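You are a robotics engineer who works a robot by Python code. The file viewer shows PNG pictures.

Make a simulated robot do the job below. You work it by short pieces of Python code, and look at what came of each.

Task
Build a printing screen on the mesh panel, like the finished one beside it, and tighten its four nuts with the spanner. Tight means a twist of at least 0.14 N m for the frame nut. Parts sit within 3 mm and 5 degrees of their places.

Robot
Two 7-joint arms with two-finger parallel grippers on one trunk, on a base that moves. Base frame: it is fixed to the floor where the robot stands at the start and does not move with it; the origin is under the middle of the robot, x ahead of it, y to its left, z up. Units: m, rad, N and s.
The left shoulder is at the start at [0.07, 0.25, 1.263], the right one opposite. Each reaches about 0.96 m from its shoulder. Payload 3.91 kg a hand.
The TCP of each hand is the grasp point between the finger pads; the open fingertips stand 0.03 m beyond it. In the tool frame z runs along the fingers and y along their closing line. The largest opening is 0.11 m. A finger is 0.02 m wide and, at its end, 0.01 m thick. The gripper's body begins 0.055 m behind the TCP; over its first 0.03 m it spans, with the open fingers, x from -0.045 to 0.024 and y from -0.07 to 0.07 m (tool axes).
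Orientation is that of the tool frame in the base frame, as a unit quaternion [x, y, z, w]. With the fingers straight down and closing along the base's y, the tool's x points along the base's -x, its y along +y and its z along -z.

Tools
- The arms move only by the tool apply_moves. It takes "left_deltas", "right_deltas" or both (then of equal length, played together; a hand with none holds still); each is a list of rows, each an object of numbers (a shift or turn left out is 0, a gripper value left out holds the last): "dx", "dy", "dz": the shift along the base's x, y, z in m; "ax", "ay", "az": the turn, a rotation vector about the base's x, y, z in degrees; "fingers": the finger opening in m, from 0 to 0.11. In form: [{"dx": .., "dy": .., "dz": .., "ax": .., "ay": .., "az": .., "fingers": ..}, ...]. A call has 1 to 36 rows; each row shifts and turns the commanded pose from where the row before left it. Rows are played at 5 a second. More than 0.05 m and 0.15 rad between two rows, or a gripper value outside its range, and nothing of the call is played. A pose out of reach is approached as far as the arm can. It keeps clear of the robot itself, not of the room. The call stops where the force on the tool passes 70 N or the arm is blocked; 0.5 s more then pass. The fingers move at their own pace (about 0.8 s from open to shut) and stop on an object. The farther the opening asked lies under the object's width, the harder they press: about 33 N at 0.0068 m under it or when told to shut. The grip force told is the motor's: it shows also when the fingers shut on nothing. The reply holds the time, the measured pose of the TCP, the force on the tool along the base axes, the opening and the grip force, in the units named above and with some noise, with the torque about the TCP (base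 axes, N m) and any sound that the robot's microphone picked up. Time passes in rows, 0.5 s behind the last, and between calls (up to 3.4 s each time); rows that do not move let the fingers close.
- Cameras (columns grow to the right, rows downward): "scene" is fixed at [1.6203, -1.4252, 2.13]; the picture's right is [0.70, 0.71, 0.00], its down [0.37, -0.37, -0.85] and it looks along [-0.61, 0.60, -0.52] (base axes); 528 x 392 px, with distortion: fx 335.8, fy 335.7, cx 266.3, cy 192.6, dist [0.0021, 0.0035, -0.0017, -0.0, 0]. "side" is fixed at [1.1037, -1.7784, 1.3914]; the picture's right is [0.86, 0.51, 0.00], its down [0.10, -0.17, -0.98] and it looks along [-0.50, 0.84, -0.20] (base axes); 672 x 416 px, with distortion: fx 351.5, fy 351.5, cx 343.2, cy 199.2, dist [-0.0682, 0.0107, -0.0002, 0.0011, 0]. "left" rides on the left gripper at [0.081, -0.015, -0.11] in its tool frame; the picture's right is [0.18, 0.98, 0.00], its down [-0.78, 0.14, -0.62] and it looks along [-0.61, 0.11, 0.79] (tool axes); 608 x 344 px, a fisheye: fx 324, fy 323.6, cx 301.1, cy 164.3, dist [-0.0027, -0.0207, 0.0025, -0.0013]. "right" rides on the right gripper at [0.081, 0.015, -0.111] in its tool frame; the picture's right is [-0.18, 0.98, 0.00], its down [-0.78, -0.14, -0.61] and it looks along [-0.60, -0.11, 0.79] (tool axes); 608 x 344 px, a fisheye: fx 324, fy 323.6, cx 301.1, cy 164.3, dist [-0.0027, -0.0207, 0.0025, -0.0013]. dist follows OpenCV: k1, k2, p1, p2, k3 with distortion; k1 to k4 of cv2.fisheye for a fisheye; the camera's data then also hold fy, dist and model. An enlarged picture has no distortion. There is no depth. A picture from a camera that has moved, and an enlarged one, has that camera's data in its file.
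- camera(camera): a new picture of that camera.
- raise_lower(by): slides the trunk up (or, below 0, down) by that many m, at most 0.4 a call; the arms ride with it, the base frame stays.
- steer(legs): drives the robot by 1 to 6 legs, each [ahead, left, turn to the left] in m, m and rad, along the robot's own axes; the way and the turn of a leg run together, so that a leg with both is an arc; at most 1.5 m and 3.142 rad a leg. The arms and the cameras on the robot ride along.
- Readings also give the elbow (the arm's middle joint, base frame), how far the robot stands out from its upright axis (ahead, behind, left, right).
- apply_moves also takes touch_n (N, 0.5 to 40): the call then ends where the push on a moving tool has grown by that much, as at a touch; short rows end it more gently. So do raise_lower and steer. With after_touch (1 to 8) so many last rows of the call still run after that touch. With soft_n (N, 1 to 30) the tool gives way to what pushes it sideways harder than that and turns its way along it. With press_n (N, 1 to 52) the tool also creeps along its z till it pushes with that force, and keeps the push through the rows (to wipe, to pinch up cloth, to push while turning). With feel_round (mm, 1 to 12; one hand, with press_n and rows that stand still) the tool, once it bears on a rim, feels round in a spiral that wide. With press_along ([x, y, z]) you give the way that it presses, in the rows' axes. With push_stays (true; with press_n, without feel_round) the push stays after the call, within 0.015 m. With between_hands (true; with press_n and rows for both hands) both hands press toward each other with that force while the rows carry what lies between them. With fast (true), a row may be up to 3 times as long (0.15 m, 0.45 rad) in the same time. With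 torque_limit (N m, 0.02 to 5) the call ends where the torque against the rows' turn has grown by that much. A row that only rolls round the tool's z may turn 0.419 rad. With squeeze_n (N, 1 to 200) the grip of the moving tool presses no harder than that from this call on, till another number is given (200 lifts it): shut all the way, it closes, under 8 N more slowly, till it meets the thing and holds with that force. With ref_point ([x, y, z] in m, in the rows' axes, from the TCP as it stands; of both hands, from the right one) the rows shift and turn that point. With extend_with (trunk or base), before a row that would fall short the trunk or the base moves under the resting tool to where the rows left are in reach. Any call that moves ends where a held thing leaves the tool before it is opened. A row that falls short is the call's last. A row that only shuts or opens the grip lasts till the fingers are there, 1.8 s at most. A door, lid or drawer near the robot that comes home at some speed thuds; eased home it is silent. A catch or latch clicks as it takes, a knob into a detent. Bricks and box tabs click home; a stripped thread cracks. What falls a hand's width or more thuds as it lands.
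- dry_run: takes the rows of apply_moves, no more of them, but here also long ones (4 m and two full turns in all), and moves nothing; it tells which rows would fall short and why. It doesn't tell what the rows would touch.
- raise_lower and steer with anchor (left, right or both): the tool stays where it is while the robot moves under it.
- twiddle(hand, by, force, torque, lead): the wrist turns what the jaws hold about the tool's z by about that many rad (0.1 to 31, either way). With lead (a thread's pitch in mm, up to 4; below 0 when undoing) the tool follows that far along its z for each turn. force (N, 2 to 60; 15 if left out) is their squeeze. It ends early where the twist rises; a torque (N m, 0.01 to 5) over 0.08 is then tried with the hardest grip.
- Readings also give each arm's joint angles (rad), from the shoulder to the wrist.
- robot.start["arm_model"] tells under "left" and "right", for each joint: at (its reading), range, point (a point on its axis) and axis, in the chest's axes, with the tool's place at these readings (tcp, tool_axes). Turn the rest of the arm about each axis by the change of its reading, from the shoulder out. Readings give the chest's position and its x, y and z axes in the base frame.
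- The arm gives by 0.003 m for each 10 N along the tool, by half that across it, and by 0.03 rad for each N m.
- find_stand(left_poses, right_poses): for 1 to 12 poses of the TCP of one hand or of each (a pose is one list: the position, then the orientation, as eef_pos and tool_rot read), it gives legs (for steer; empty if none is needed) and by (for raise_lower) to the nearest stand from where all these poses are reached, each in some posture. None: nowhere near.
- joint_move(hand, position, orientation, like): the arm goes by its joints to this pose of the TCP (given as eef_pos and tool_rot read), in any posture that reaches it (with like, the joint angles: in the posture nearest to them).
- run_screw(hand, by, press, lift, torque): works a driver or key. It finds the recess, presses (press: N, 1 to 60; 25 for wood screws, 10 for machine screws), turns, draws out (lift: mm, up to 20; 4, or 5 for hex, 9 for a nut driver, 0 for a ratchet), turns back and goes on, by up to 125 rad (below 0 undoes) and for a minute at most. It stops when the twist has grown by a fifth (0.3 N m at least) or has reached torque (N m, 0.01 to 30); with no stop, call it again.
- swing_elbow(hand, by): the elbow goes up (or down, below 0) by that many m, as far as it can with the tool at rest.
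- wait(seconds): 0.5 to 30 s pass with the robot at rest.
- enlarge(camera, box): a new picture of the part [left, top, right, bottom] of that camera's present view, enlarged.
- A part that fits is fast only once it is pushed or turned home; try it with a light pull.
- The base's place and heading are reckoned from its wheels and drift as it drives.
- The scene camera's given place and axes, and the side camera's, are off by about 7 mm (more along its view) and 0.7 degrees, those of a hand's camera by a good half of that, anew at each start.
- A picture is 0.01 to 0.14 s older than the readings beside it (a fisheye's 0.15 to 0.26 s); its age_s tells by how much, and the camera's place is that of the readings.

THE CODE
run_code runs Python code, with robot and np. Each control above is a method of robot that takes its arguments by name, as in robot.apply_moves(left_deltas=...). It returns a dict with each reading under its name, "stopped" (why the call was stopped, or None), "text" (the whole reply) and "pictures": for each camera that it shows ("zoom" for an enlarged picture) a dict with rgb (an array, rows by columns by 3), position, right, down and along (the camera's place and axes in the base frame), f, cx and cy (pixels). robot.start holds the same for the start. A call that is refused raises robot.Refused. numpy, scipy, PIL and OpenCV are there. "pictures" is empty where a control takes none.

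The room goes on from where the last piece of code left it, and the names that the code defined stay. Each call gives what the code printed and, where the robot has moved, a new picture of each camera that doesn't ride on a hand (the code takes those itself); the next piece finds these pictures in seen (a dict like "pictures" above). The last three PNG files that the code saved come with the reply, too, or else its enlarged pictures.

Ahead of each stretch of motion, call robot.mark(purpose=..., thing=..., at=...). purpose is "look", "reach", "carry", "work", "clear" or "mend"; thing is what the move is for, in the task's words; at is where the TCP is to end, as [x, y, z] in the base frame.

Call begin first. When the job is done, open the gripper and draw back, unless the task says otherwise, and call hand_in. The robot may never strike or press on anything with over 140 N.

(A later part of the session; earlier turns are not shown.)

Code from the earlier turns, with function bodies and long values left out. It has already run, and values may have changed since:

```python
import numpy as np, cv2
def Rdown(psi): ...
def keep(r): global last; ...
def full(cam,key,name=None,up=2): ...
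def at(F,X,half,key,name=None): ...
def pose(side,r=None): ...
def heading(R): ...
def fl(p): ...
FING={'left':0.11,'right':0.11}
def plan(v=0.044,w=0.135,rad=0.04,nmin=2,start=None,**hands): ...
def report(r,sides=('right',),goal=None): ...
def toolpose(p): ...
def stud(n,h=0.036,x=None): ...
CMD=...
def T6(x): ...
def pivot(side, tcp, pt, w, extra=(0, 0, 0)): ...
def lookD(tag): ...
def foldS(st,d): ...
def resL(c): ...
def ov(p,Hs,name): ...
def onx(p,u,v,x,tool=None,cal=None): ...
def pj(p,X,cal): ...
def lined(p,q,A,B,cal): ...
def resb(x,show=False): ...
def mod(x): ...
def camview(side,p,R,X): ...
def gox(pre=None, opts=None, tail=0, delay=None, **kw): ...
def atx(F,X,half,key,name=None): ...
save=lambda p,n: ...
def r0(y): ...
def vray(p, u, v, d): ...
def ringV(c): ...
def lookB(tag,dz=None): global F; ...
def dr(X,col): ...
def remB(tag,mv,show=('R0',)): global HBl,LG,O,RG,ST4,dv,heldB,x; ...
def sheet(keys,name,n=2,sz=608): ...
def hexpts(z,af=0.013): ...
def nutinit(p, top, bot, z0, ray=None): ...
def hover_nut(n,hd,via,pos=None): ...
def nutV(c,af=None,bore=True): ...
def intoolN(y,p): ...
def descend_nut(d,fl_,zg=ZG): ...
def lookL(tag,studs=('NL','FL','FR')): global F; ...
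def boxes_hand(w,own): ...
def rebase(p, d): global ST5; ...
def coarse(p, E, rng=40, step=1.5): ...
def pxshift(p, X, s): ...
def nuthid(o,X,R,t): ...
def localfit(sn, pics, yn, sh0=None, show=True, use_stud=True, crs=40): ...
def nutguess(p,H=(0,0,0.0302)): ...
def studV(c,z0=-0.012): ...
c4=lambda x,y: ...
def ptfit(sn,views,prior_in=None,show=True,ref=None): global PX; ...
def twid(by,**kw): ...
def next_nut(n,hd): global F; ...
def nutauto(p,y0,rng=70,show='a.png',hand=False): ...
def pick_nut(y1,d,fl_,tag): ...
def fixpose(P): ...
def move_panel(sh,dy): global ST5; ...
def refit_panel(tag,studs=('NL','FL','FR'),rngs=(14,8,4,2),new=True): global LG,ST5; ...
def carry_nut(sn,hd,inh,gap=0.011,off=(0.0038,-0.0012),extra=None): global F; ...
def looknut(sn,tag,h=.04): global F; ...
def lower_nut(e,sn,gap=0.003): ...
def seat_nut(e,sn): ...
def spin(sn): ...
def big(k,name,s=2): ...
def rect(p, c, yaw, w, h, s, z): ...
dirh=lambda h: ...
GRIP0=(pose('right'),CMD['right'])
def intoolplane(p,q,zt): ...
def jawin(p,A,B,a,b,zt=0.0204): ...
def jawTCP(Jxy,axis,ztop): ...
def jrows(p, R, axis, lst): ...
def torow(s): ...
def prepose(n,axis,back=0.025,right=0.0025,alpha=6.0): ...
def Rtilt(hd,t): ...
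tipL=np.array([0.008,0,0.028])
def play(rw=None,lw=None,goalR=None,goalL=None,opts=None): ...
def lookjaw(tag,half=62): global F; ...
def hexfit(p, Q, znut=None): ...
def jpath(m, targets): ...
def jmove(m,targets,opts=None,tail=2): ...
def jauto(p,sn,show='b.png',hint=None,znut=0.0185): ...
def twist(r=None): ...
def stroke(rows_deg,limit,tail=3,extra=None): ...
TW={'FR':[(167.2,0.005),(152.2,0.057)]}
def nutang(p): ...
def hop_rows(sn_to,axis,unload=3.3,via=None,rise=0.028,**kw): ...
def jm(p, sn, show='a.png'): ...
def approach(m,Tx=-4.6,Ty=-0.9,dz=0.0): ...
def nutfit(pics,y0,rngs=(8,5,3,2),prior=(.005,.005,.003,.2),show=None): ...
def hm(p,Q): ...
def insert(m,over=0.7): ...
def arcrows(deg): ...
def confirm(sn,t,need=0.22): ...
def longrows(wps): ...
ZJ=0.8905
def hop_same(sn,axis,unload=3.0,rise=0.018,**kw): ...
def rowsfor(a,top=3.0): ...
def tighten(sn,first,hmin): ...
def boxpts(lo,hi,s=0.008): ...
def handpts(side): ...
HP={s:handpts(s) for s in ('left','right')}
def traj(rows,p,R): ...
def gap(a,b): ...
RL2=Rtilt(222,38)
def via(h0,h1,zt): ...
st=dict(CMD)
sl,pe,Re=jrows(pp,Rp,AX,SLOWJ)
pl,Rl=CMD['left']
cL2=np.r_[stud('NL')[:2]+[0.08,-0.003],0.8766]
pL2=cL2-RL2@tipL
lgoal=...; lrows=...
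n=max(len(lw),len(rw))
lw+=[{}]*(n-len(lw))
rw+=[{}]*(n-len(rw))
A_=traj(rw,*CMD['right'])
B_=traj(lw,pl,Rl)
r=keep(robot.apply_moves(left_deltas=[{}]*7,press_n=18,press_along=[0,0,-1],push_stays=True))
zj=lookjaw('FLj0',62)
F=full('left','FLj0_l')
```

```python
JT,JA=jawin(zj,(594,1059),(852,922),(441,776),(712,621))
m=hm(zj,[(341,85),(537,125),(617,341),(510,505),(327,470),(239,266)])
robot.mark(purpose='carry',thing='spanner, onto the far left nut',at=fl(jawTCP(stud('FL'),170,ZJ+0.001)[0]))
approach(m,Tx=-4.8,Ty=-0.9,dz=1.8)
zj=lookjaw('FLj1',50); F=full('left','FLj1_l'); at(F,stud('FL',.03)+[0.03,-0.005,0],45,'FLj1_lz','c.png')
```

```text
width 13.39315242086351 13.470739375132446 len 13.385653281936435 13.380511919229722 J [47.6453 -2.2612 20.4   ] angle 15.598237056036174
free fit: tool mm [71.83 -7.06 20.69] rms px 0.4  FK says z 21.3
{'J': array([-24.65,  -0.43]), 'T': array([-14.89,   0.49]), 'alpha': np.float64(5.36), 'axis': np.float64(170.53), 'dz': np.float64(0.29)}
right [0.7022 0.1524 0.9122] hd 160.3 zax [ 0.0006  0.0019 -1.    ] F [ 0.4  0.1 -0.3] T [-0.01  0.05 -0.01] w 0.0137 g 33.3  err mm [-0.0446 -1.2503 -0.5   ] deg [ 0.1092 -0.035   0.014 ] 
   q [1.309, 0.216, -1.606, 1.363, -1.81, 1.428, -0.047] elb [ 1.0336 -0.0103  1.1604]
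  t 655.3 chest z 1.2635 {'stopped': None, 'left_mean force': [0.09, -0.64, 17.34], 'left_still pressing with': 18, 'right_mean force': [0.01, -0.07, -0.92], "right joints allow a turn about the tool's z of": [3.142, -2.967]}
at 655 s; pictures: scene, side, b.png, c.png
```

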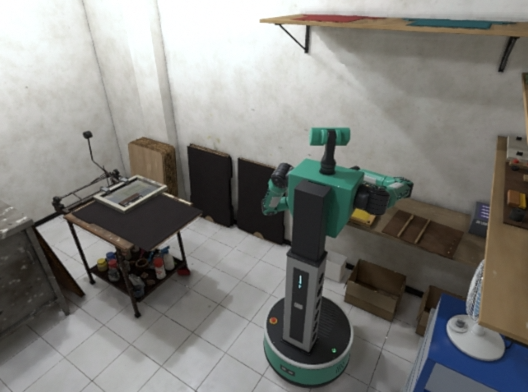

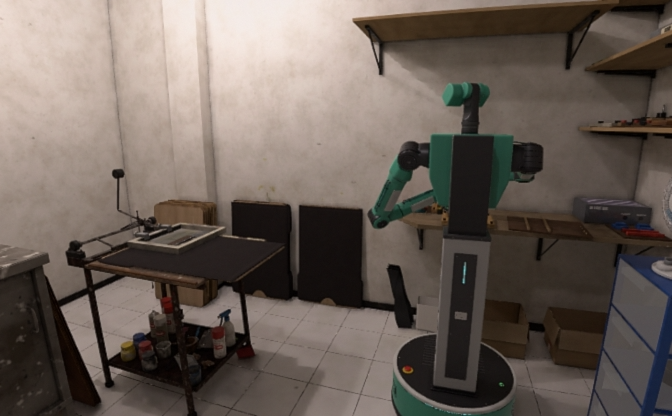

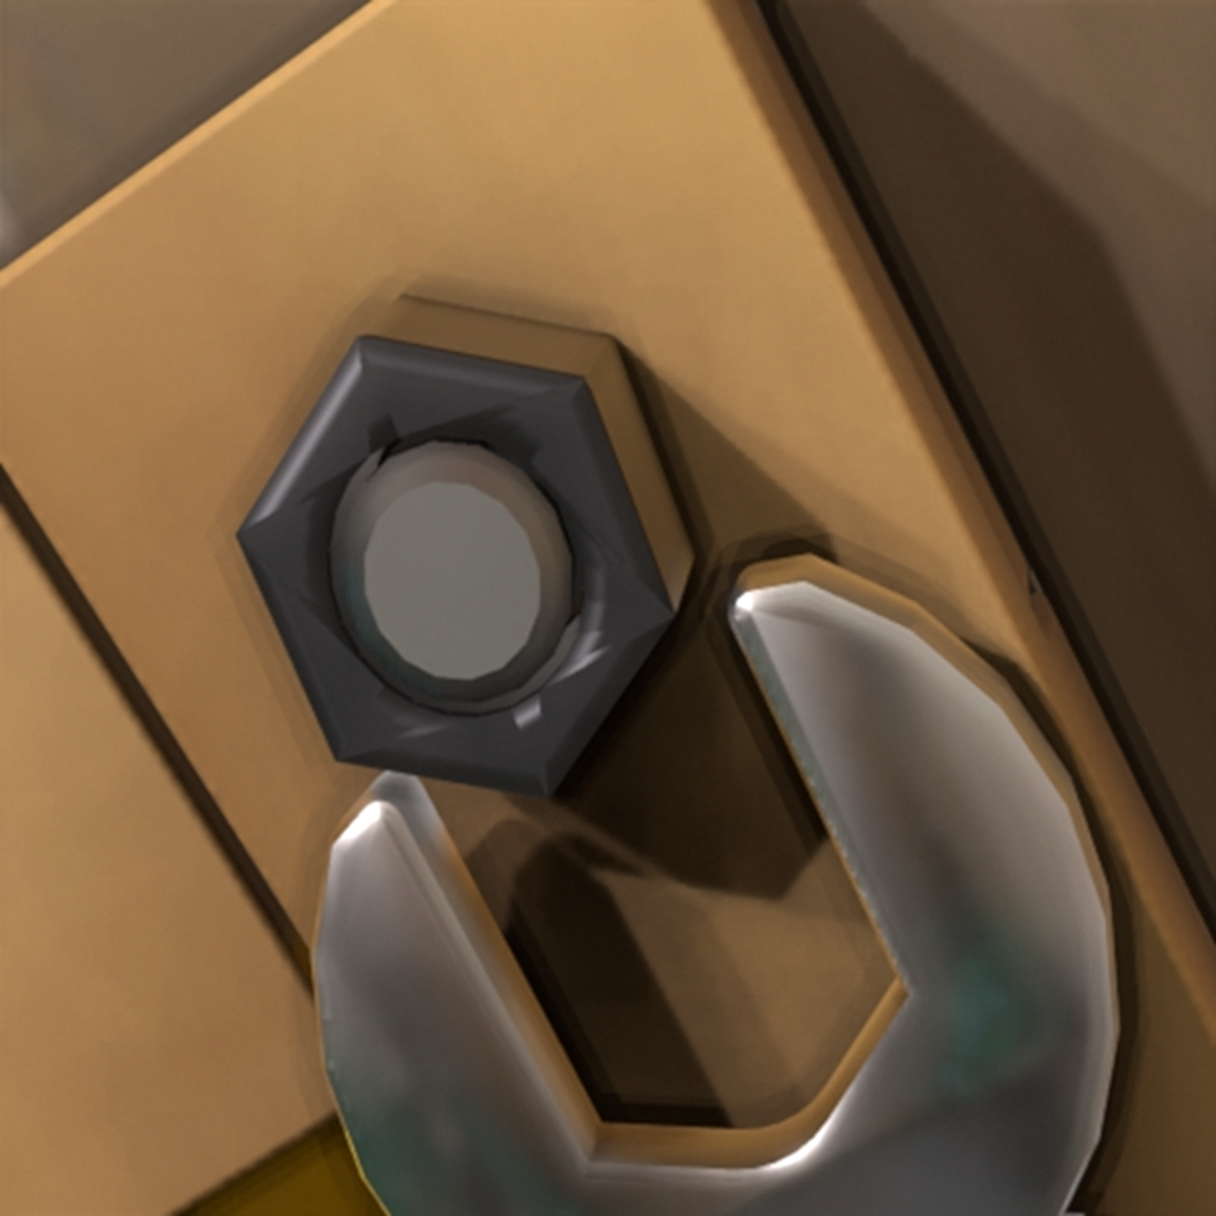

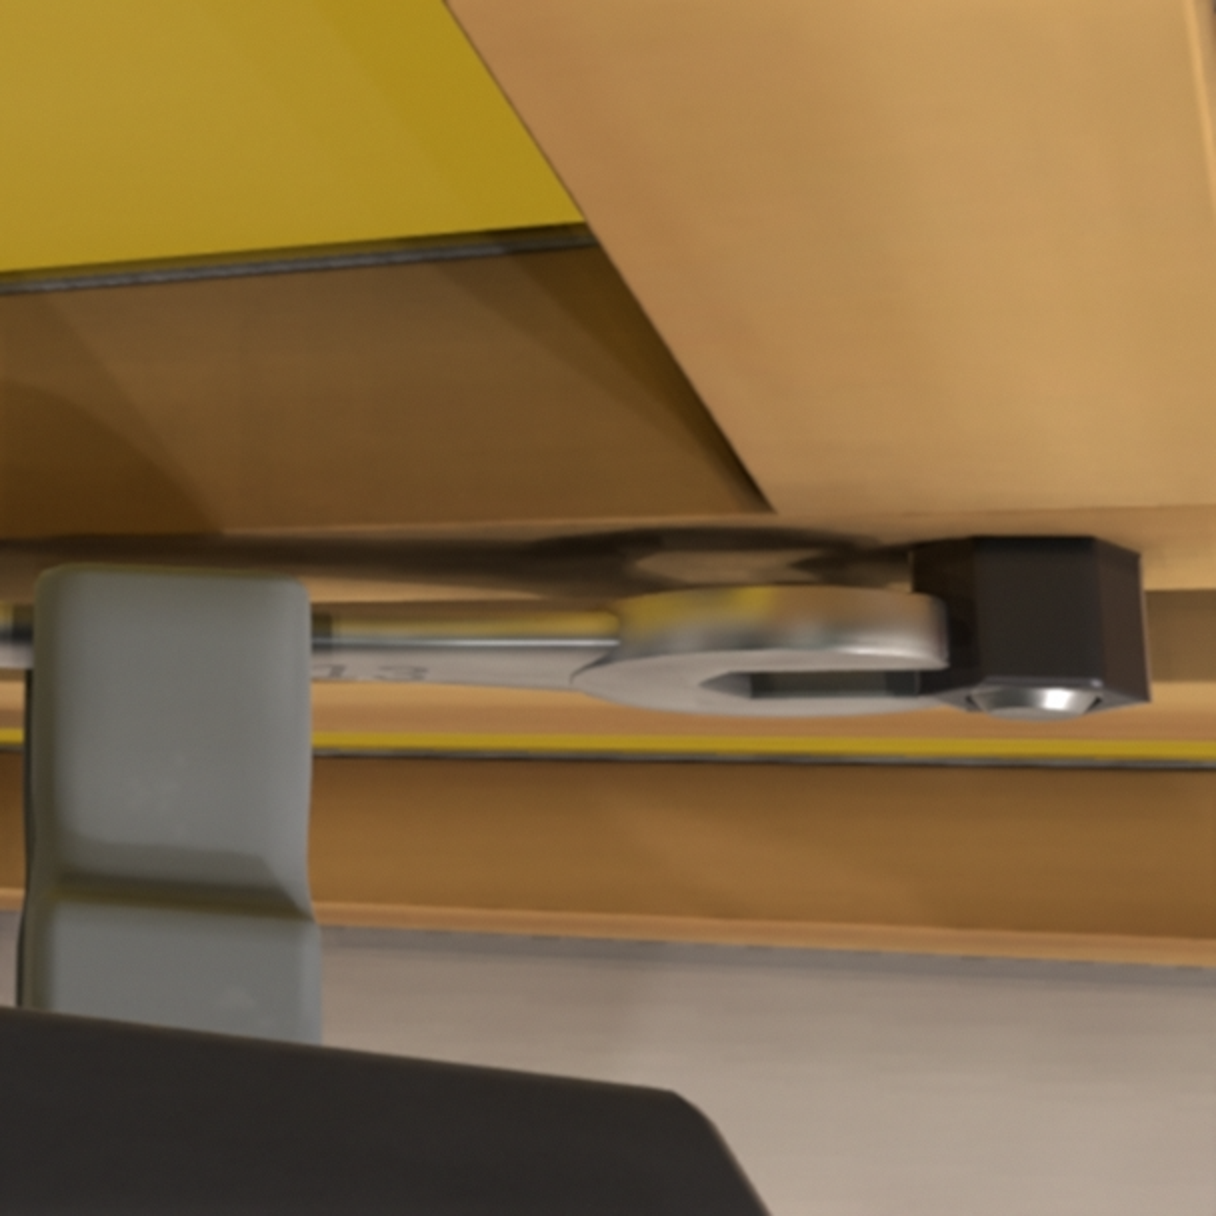

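```python
m=hm(zj,[(360,335),(585,377),(674,614),(548,797),(335,760),(237,535)])
insert(m,over=1.0); twist()
zj=lookjaw('FLj2',60)
```

```text
free fit: tool mm [61.32 -7.63 22.97] rms px 0.9  FK says z 23.6
{'J': array([-14.42,  -2.83]), 'T': array([-4.66, -1.93]), 'alpha': np.float64(5.26), 'axis': np.float64(170.63), 'dz': np.float64(2.57)}
right [0.6865 0.1484 0.9124] hd 155.02 zax [ 0.0028  0.0075 -1.    ] F [ 0.5  0.6 -1.6] T [ 0.01 -0.01 -0.03] w 0.0137 g 32.8  err mm [-0.1588 -0.5707 -0.3   ] deg [ 0.4296 -0.1596 -0.002 ] 
   q [1.306, 0.183, -1.604, 1.351, -1.82, 1.436, 0.066] elb [ 1.0199 -0.0065  1.1588]
  t 658.1 chest z 1.2635 {'stopped': None, 'left_mean force': [-0.3, -0.79, 17.15], 'left_still pressing with': 18, 'right_mean force': [0.24, 0.51, -1.23], "right joints allow a turn about the tool's z of": [3.316, -2.967]}
heading 155.0 twist about nut -0.004 (Tz -0.03 force part 0.026 single 0.006 ) force in tool axes [-0.2  0.5  1.2]
at 658 s; pictures: scene, side, b.png
```

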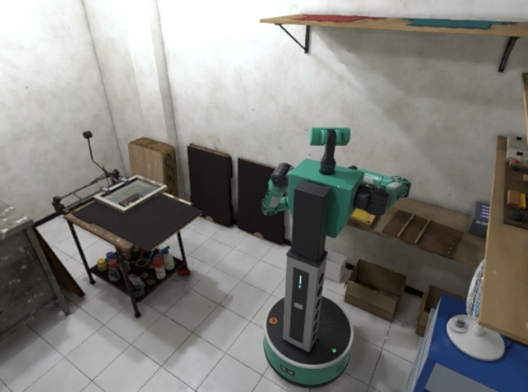

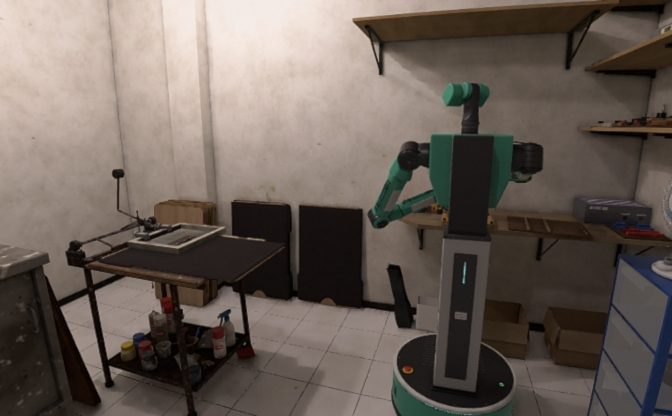

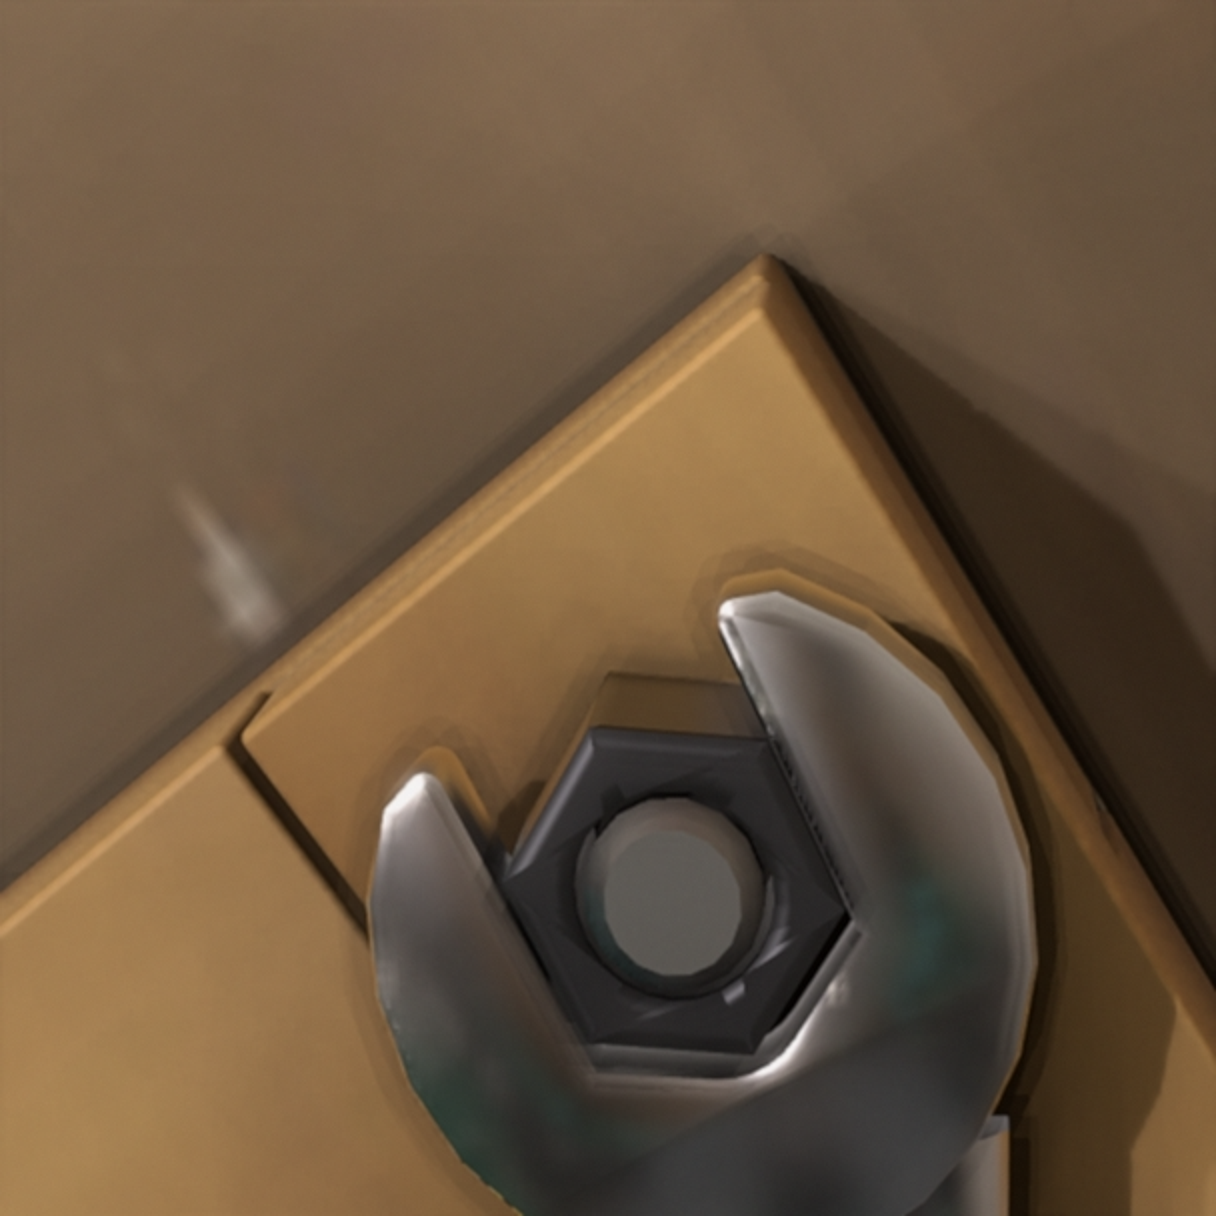

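```python
NT=intoolplane(zj,(675,889),0.0225); print(NT*1e3)
txt=robot.dry_run(right_deltas=arcrows([5]*26)[0])['text']; print(txt)
if 'every row' in txt:
    robot.mark(purpose='work',thing='far left nut, tightened with the spanner',at=fl(arcrows([100])[1]))
    t=stroke([2,4]+[5.0]*11+[4]*8+[3]*10+[2],0.27,tail=2,extra=(0,0,-0.0005)); TW['FL']=[(heading(pose('right')[1])%360,t)]
    zj=lookjaw('FLj3',60); F=full('left','FLj3_l','a.png'); at(F,stud('FL',.03)+[0.0,-0.02,0],45,'FLj3_lz','c.png')
```

```text
[48.5677 -2.5646 22.5   ]
every row is in reach
right [0.6644 0.1222 0.9137] hd 114.51 zax [ 0.0059 -0.0024 -1.    ] F [-1.2 -1.  -0.1] T [-0.02  0.04  0.07] w 0.0137 g 32.7  err mm [ 63.5583 -18.3817   1.5   ] deg [-0.3587 -0.1715 84.4785] 
   q [1.262, 0.152, -1.559, 1.389, -1.866, 1.489, 0.833] elb [ 1.008  -0.0126  1.141 ]
  t 660.6 chest z 1.2635 {'stopped': 'stopped in row 11 (right hand): the torque grew by the amount asked; the commanded pose is now the measured one', 'left_still pressing with': 18, "right joints allow a turn about the tool's z of": [2.269, -3.84], 'stopped in row 11 (right hand)': 'the torque grew by the amount asked; the commanded pose is now the measured one'}
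heading 114.5 twist about nut -0.005 (Tz 0.07 force part -0.075 single -0.005 ) force in tool axes [-0.4 -1.5  0.1]
at 661 s; pictures: scene, side, b.png, a.png, c.png
```

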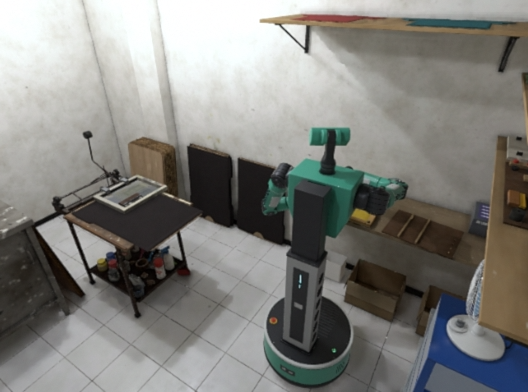

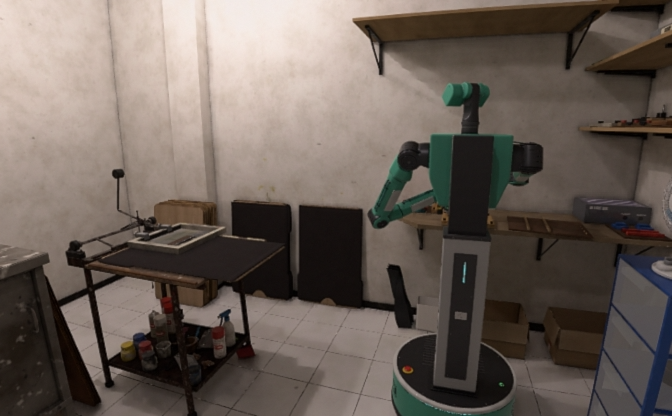

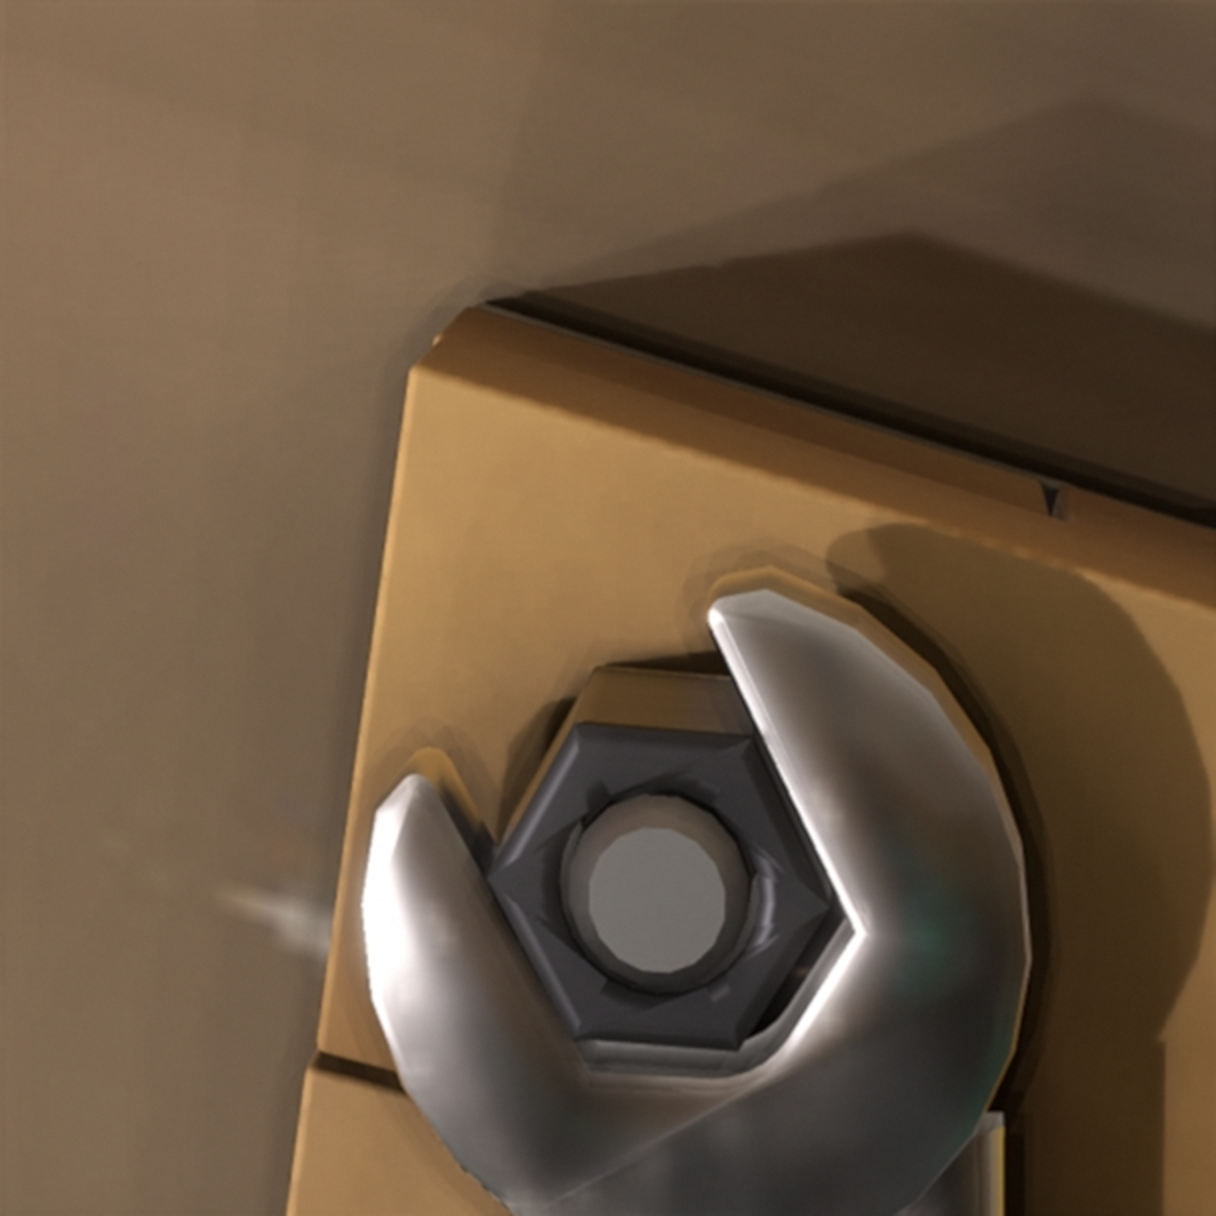

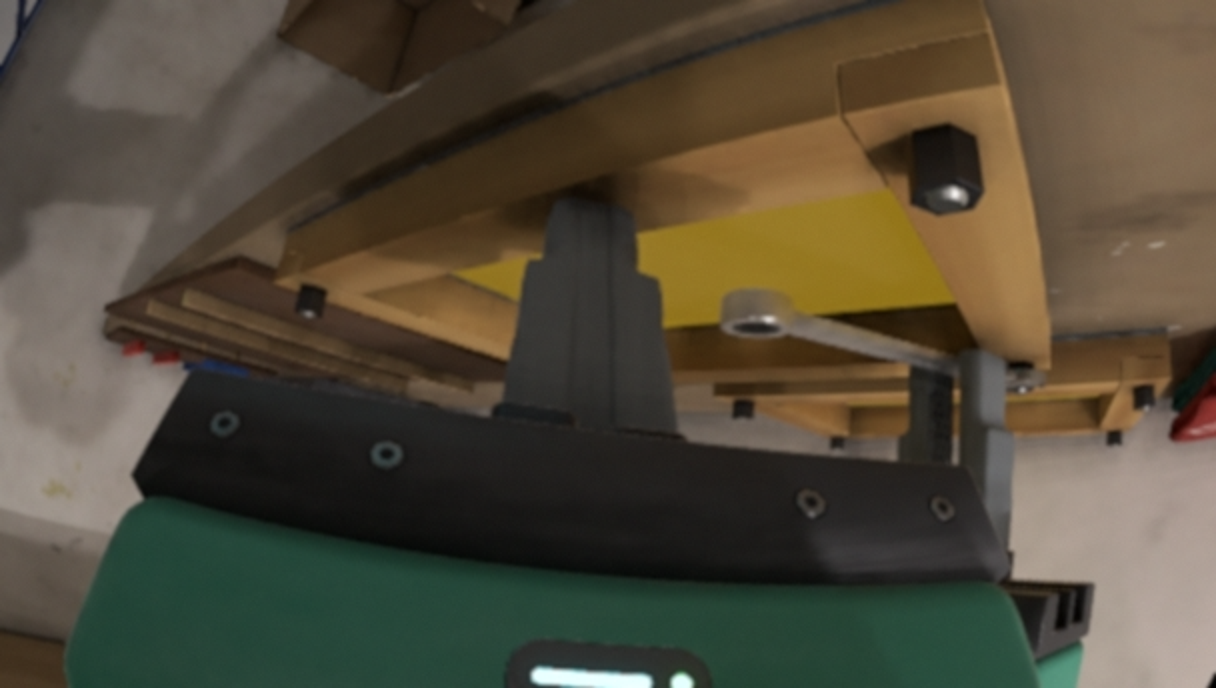

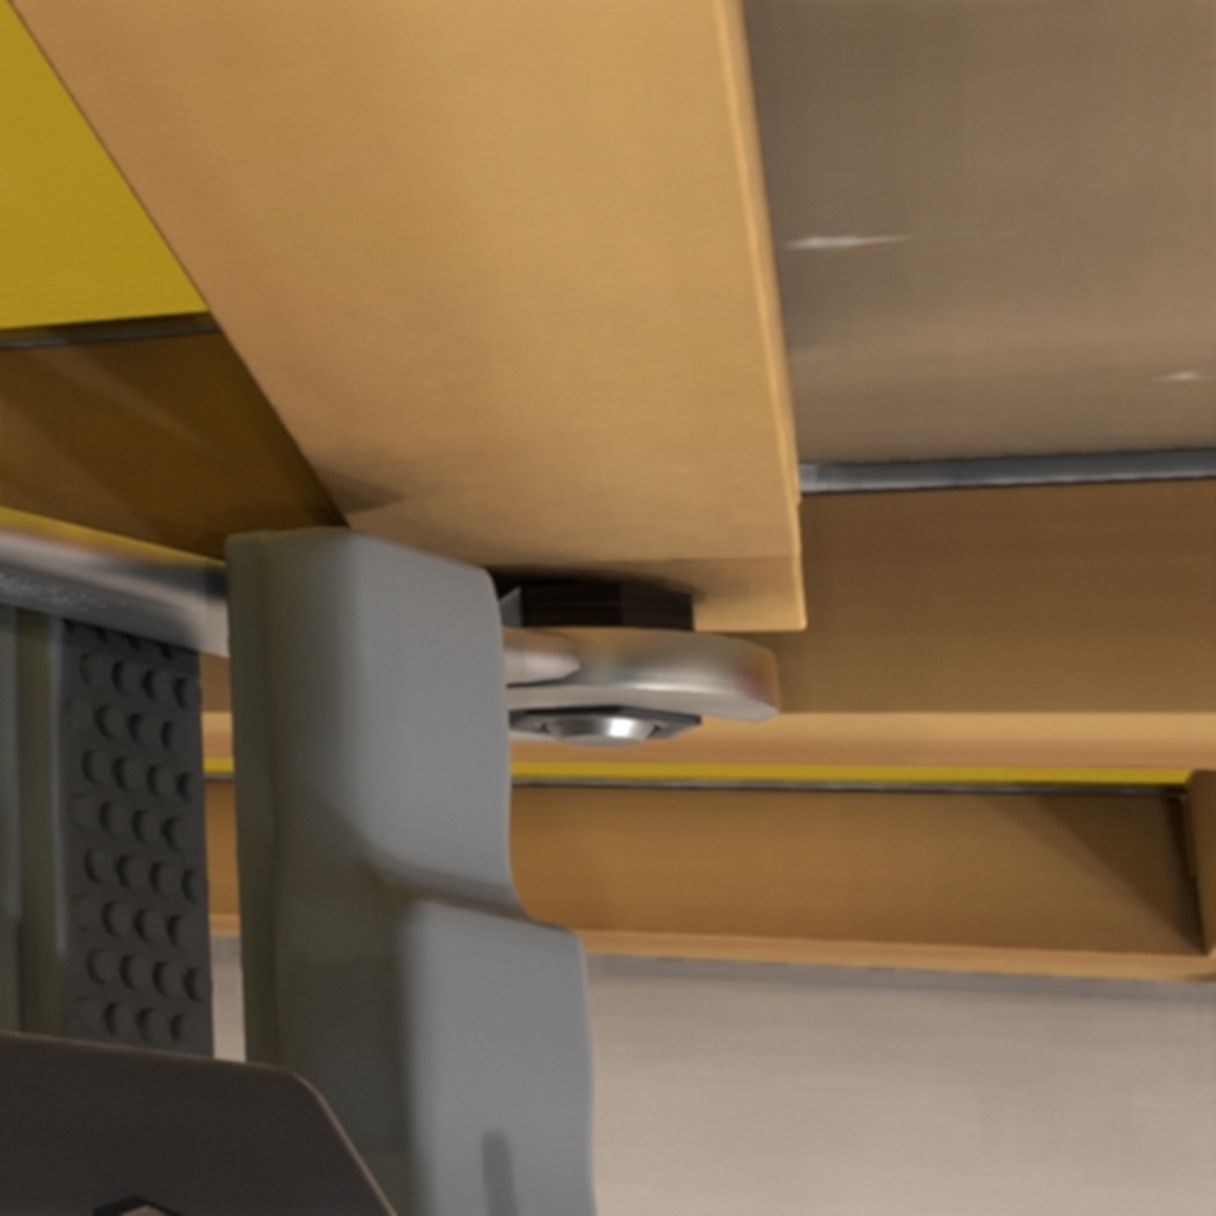

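```python
t=stroke([0.9]*4+[0.5]*8,0.4,tail=2,extra=(0,0,-0.0008)); tm=confirm('FL',t)
zj=lookjaw('FLj4',60)
```

```text
right [0.6585 0.1209 0.911 ] hd 107.23 zax [ 0.0057 -0.0028 -1.    ] F [-0.8  0.5 -1.1] T [0.06 0.08 0.23] w 0.0138 g 33.2  err mm [ 0.0039  1.2297 -1.9   ] deg [ 0.0205 -0.0106  0.3205] 
   q [1.253, 0.14, -1.55, 1.384, -1.878, 1.494, 0.965] elb [ 1.0048 -0.0089  1.1389]
  t 664.3 chest z 1.2635 {'stopped': None, 'left_mean force': [0.24, -0.24, 17.69], 'left_still pressing with': 18, 'right_mean force': [-1.88, 0.79, -1.04], "right joints allow a turn about the tool's z of": [2.094, -4.014]}
heading 107.2 twist about nut 0.179 (Tz 0.23 force part -0.051 single 0.203 ) force in tool axes [ 1.7 -1.2  1. ]
heading 107.2 twist about nut 0.16 (Tz 0.22 force part -0.06 single 0.185 ) force in tool axes [ 1.  -1.3  1. ]
heading 107.2 twist about nut 0.17 (Tz 0.23 force part -0.06 single 0.214 ) force in tool axes [ 1.1 -1.3  1.2]
mean 0.169
at 665 s; pictures: scene, side, b.png
```

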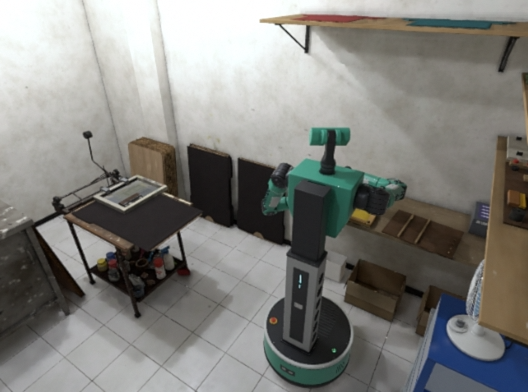

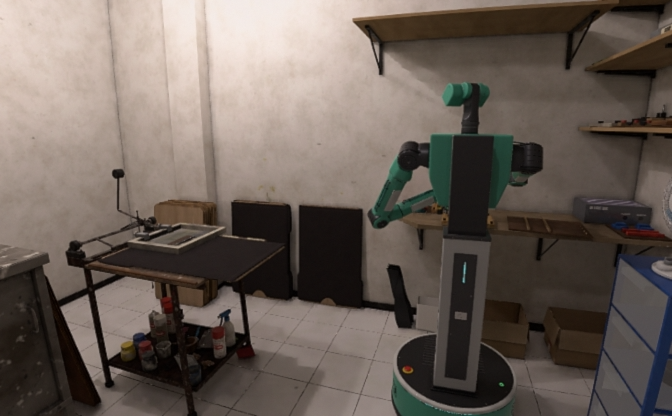

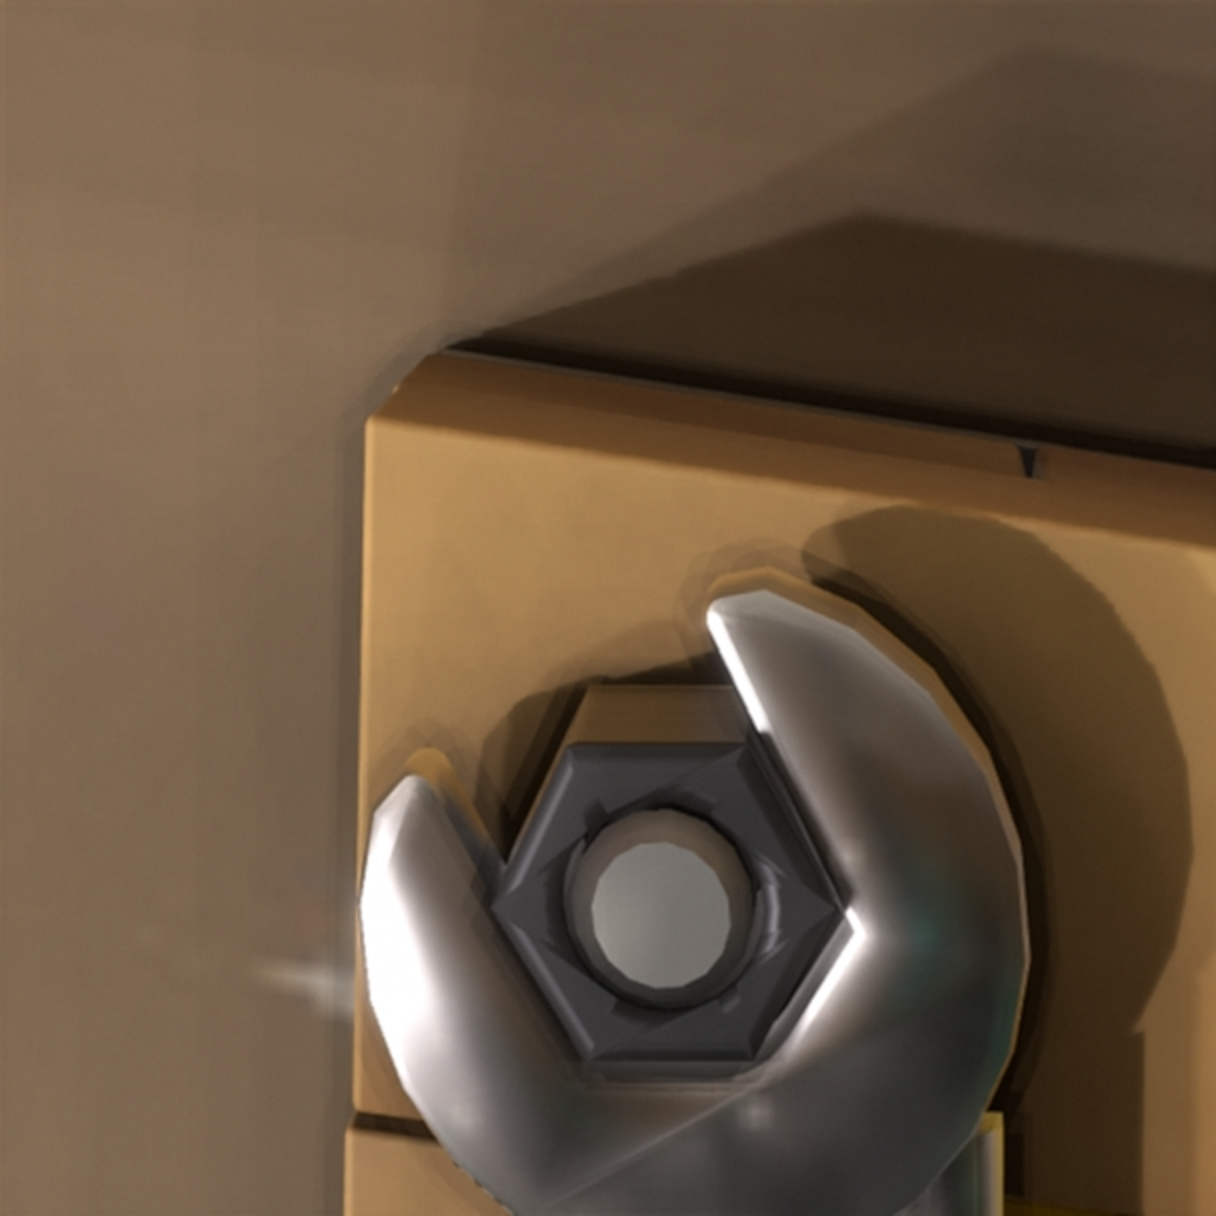

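```python
t=stroke([1,2,2.5,2.5,2.5,2.5,2,1.5,1,0.7,0.5,0.5,0.4,0.4],0.35,tail=2); tm=confirm('FL',t)
zj=lookjaw('FLj5',60)
```

```text
right [0.6425 0.1174 0.9115] hd 87.11 zax [ 0.0035 -0.0049 -1.    ] F [-0.7 -1.8 -2.2] T [-0.    0.06  0.29] w 0.0138 g 32.9  err mm [ 0.6575  0.6155 -1.4   ] deg [-0.0032  0.0345  0.2074] 
   q [1.23, 0.103, -1.52, 1.354, -1.901, 1.515, 1.316] elb [ 0.9883 -0.0153  1.1296]
  t 668.6 chest z 1.2635 {'stopped': None, 'left_mean force': [-0.08, -0.13, 16.95], 'left_still pressing with': 18, 'right_mean force': [-0.23, -2.15, -0.79], "right joints allow a turn about the tool's z of": [1.745, -4.363]}
heading 87.1 twist about nut 0.251 (Tz 0.29 force part -0.039 single 0.255 ) force in tool axes [-2.  -0.7  0.8]
heading 87.1 twist about nut 0.322 (Tz 0.35 force part -0.028 single 0.325 ) force in tool axes [-2.  -0.5  1.3]
heading 87.1 twist about nut 0.212 (Tz 0.24 force part -0.028 single 0.208 ) force in tool axes [-1.9 -0.5  1.5]
mean 0.261
at 670 s; pictures: scene, side, b.png
```

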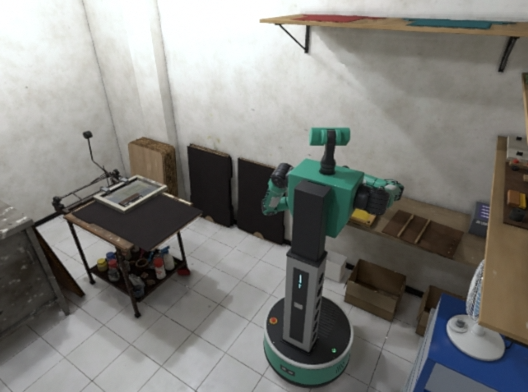

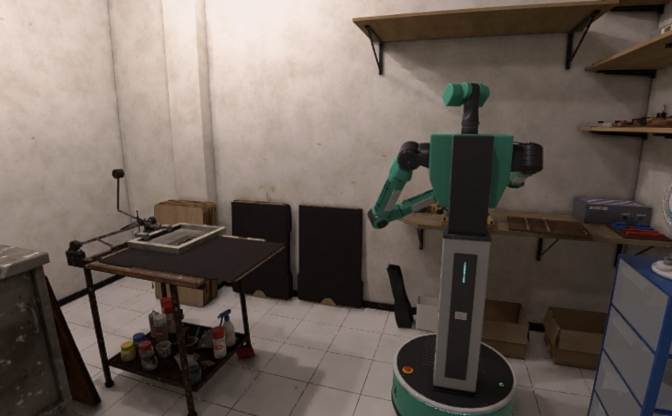

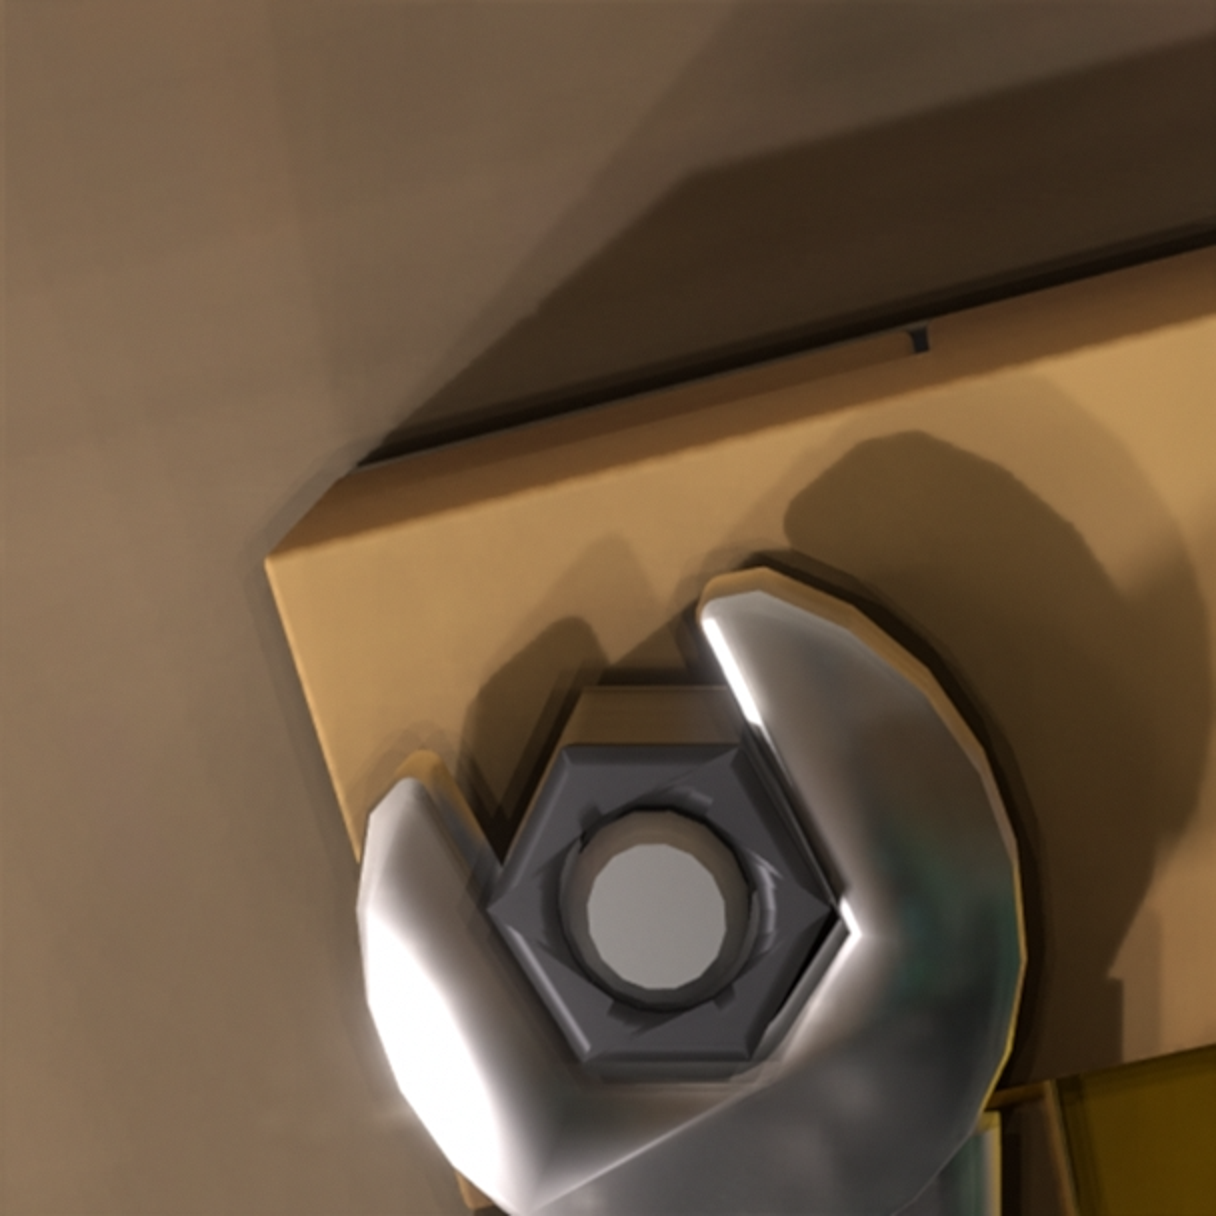

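```python
print(GRIP0[0][0],GRIP0[1][0],heading(GRIP0[1][1]))
p,R=CMD['right']; off,p1,R1=jrows(p,R,heading(R)+JA+3.4,[(0,0,0,1.8),(-0.0003,0,0.0003,1.6),(-0.0015,0,0.002,0),(-0.001,0,0.004,0),(0,0,0.008,0)])
RS=Rdown(-7.4); gP=np.array([1.1843,0.2012,0.9008]); h0=heading(R1); h1=-7.4
slowP=[(0.0008,0.0005,-0.006),(0.0004,0.0003,-0.004),(0.0002,0.0001,-0.003)]; ph=gP+[0,0,0.005]-np.sum(slowP,0)
st=dict(CMD); st['right']=(p1,R1)
rows,goal=plan(start=st,right=[(p1+[0.02,0.012,0.03],Rdown(h0-2)),(np.array([0.76,0.17,0.968]),Rdown(h0-8)),(np.array([0.98,0.19,0.968]),Rdown(h0+(h1-h0)*0.6)),(ph+[-0.04,-0.003,0.03],Rdown(h1+3)),(ph,RS)])
rw=[torow(s) for s in off]+rows['right_deltas']+[torow((*s,(0,0,0))) for s in slowP]+[{},{}]; pe=ph+np.sum(slowP,0)
pl,Rl=pose('left'); st['left']=(pl+[0,0,0.002],Rl); pLe=np.array([0.56,-0.05,1.05]); RLe=Rtilt(205,25)
lrows,lgoal=plan(start=st,v=0.03,left=[(pl+[-0.01,-0.01,0.045],Rtilt(221,37),0.0),(pLe,RLe,0.08)])
lw=[{}]*8+[{'dz':0.003},{'dz':0.006}]+lrows['left_deltas']; n=max(len(lw),len(rw)); lw+=[{}]*(n-len(lw)); rw+=[{}]*(n-len(rw))
A_=traj(rw,*CMD['right']); B_=traj(lw,pl,Rl); print(n,[int(gap(a,b)*1e3) for a,b in zip(A_,B_)]); print([tuple(a[0].round(3)) for a in A_[4:12]])
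print(robot.dry_run(right_deltas=rw,left_deltas=lw)['text'])
```

```text
[1.1843 0.2011 0.9005] [1.1849 0.2005 0.9013] -7.000000000000001
28 [43, 43, 41, 37, 31, 29, 25, 40, 69, 82, 98, 118, 153, 196, 244, 295, 348, 404, 452, 492, 529, 553, 561, 563, 565, 566, 566, 566]
[(np.float64(0.645), np.float64(0.114), np.float64(0.927)), (np.float64(0.65), np.float64(0.117), np.float64(0.934)), (np.float64(0.667), np.float64(0.126), np.float64(0.952)), (np.float64(0.705), np.float64(0.145), np.float64(0.962)), (np.float64(0.745), np.float64(0.162), np.float64(0.966)), (np.float64(0.781), np.float64(0.171), np.float64(0.968)), (np.float64(0.815), np.float64(0.175), np.float64(0.968)), (np.float64(0.848), np.float64(0.178), np.float64(0.968))]
every row is in reach
at 670 s; pictures: scene, side
```

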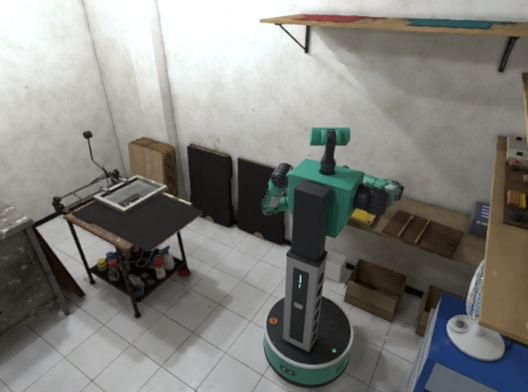

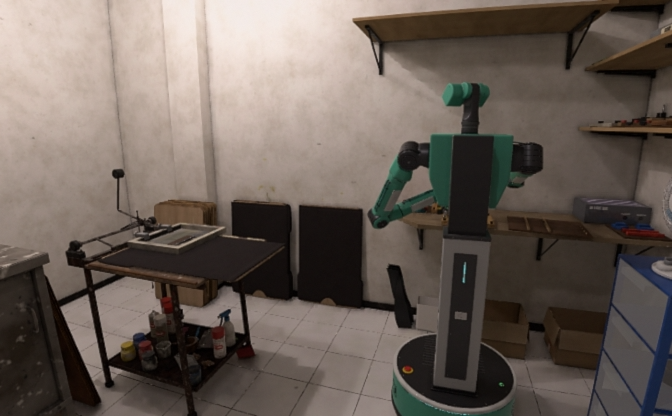

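```python
robot.mark(purpose='carry',thing='spanner, back to its slats',at=fl(gP))
play(rw,lw,(pe,RS),lgoal['left']); FING['left']=0.08
F=full('right','sp_b','a.png'); t_,R_=toolpose(F); z2=at(F,t_+R_@[0.012,0,0.021],60,'sp_b_s','b.png'); full('left','end_l','c.png')
```

```text
right [1.1843 0.203  0.9046] hd -7.54 zax [-0.0004 -0.002  -1.    ] F [-0.4  0.4 -0.7] T [-0.02 -0.04  0.02] w 0.0137 g 33.1  err mm [ 0.0197  1.803  -1.2   ] deg [-0.1123  0.0231 -0.1389] 
   q [1.126, 0.925, -1.29, 1.244, -1.796, 1.41, 2.011] elb [ 1.2755 -0.1541  1.1604]
left [ 0.5627 -0.0508  1.0475] hd -154.75 zax [ 0.3734  0.1801 -0.91  ] F [-0.4 -0.1  0.3] T [0.01 0.03 0.  ] w 0.0804 g 0.0  err mm [ 2.7185 -0.8379 -2.5   ] deg [-0.0481  0.5406  0.3396] 
   q [0.635, 0.789, -0.653, 2.419, 1.189, -1.677, 0.084] elb [ 0.1947 -0.2142  1.0409]
  t 676.1 chest z 1.265 {'stopped': None, 'left_mean force': [-0.05, -0.04, 0.13], 'right_mean force': [-0.05, -0.21, -0.78], "left joints allow a turn about the tool's z of": [3.142, -2.967], "right joints allow a turn about the tool's z of": [1.047, -4.887]}
at 676 s; pictures: scene, side, a.png, b.png, c.png
```

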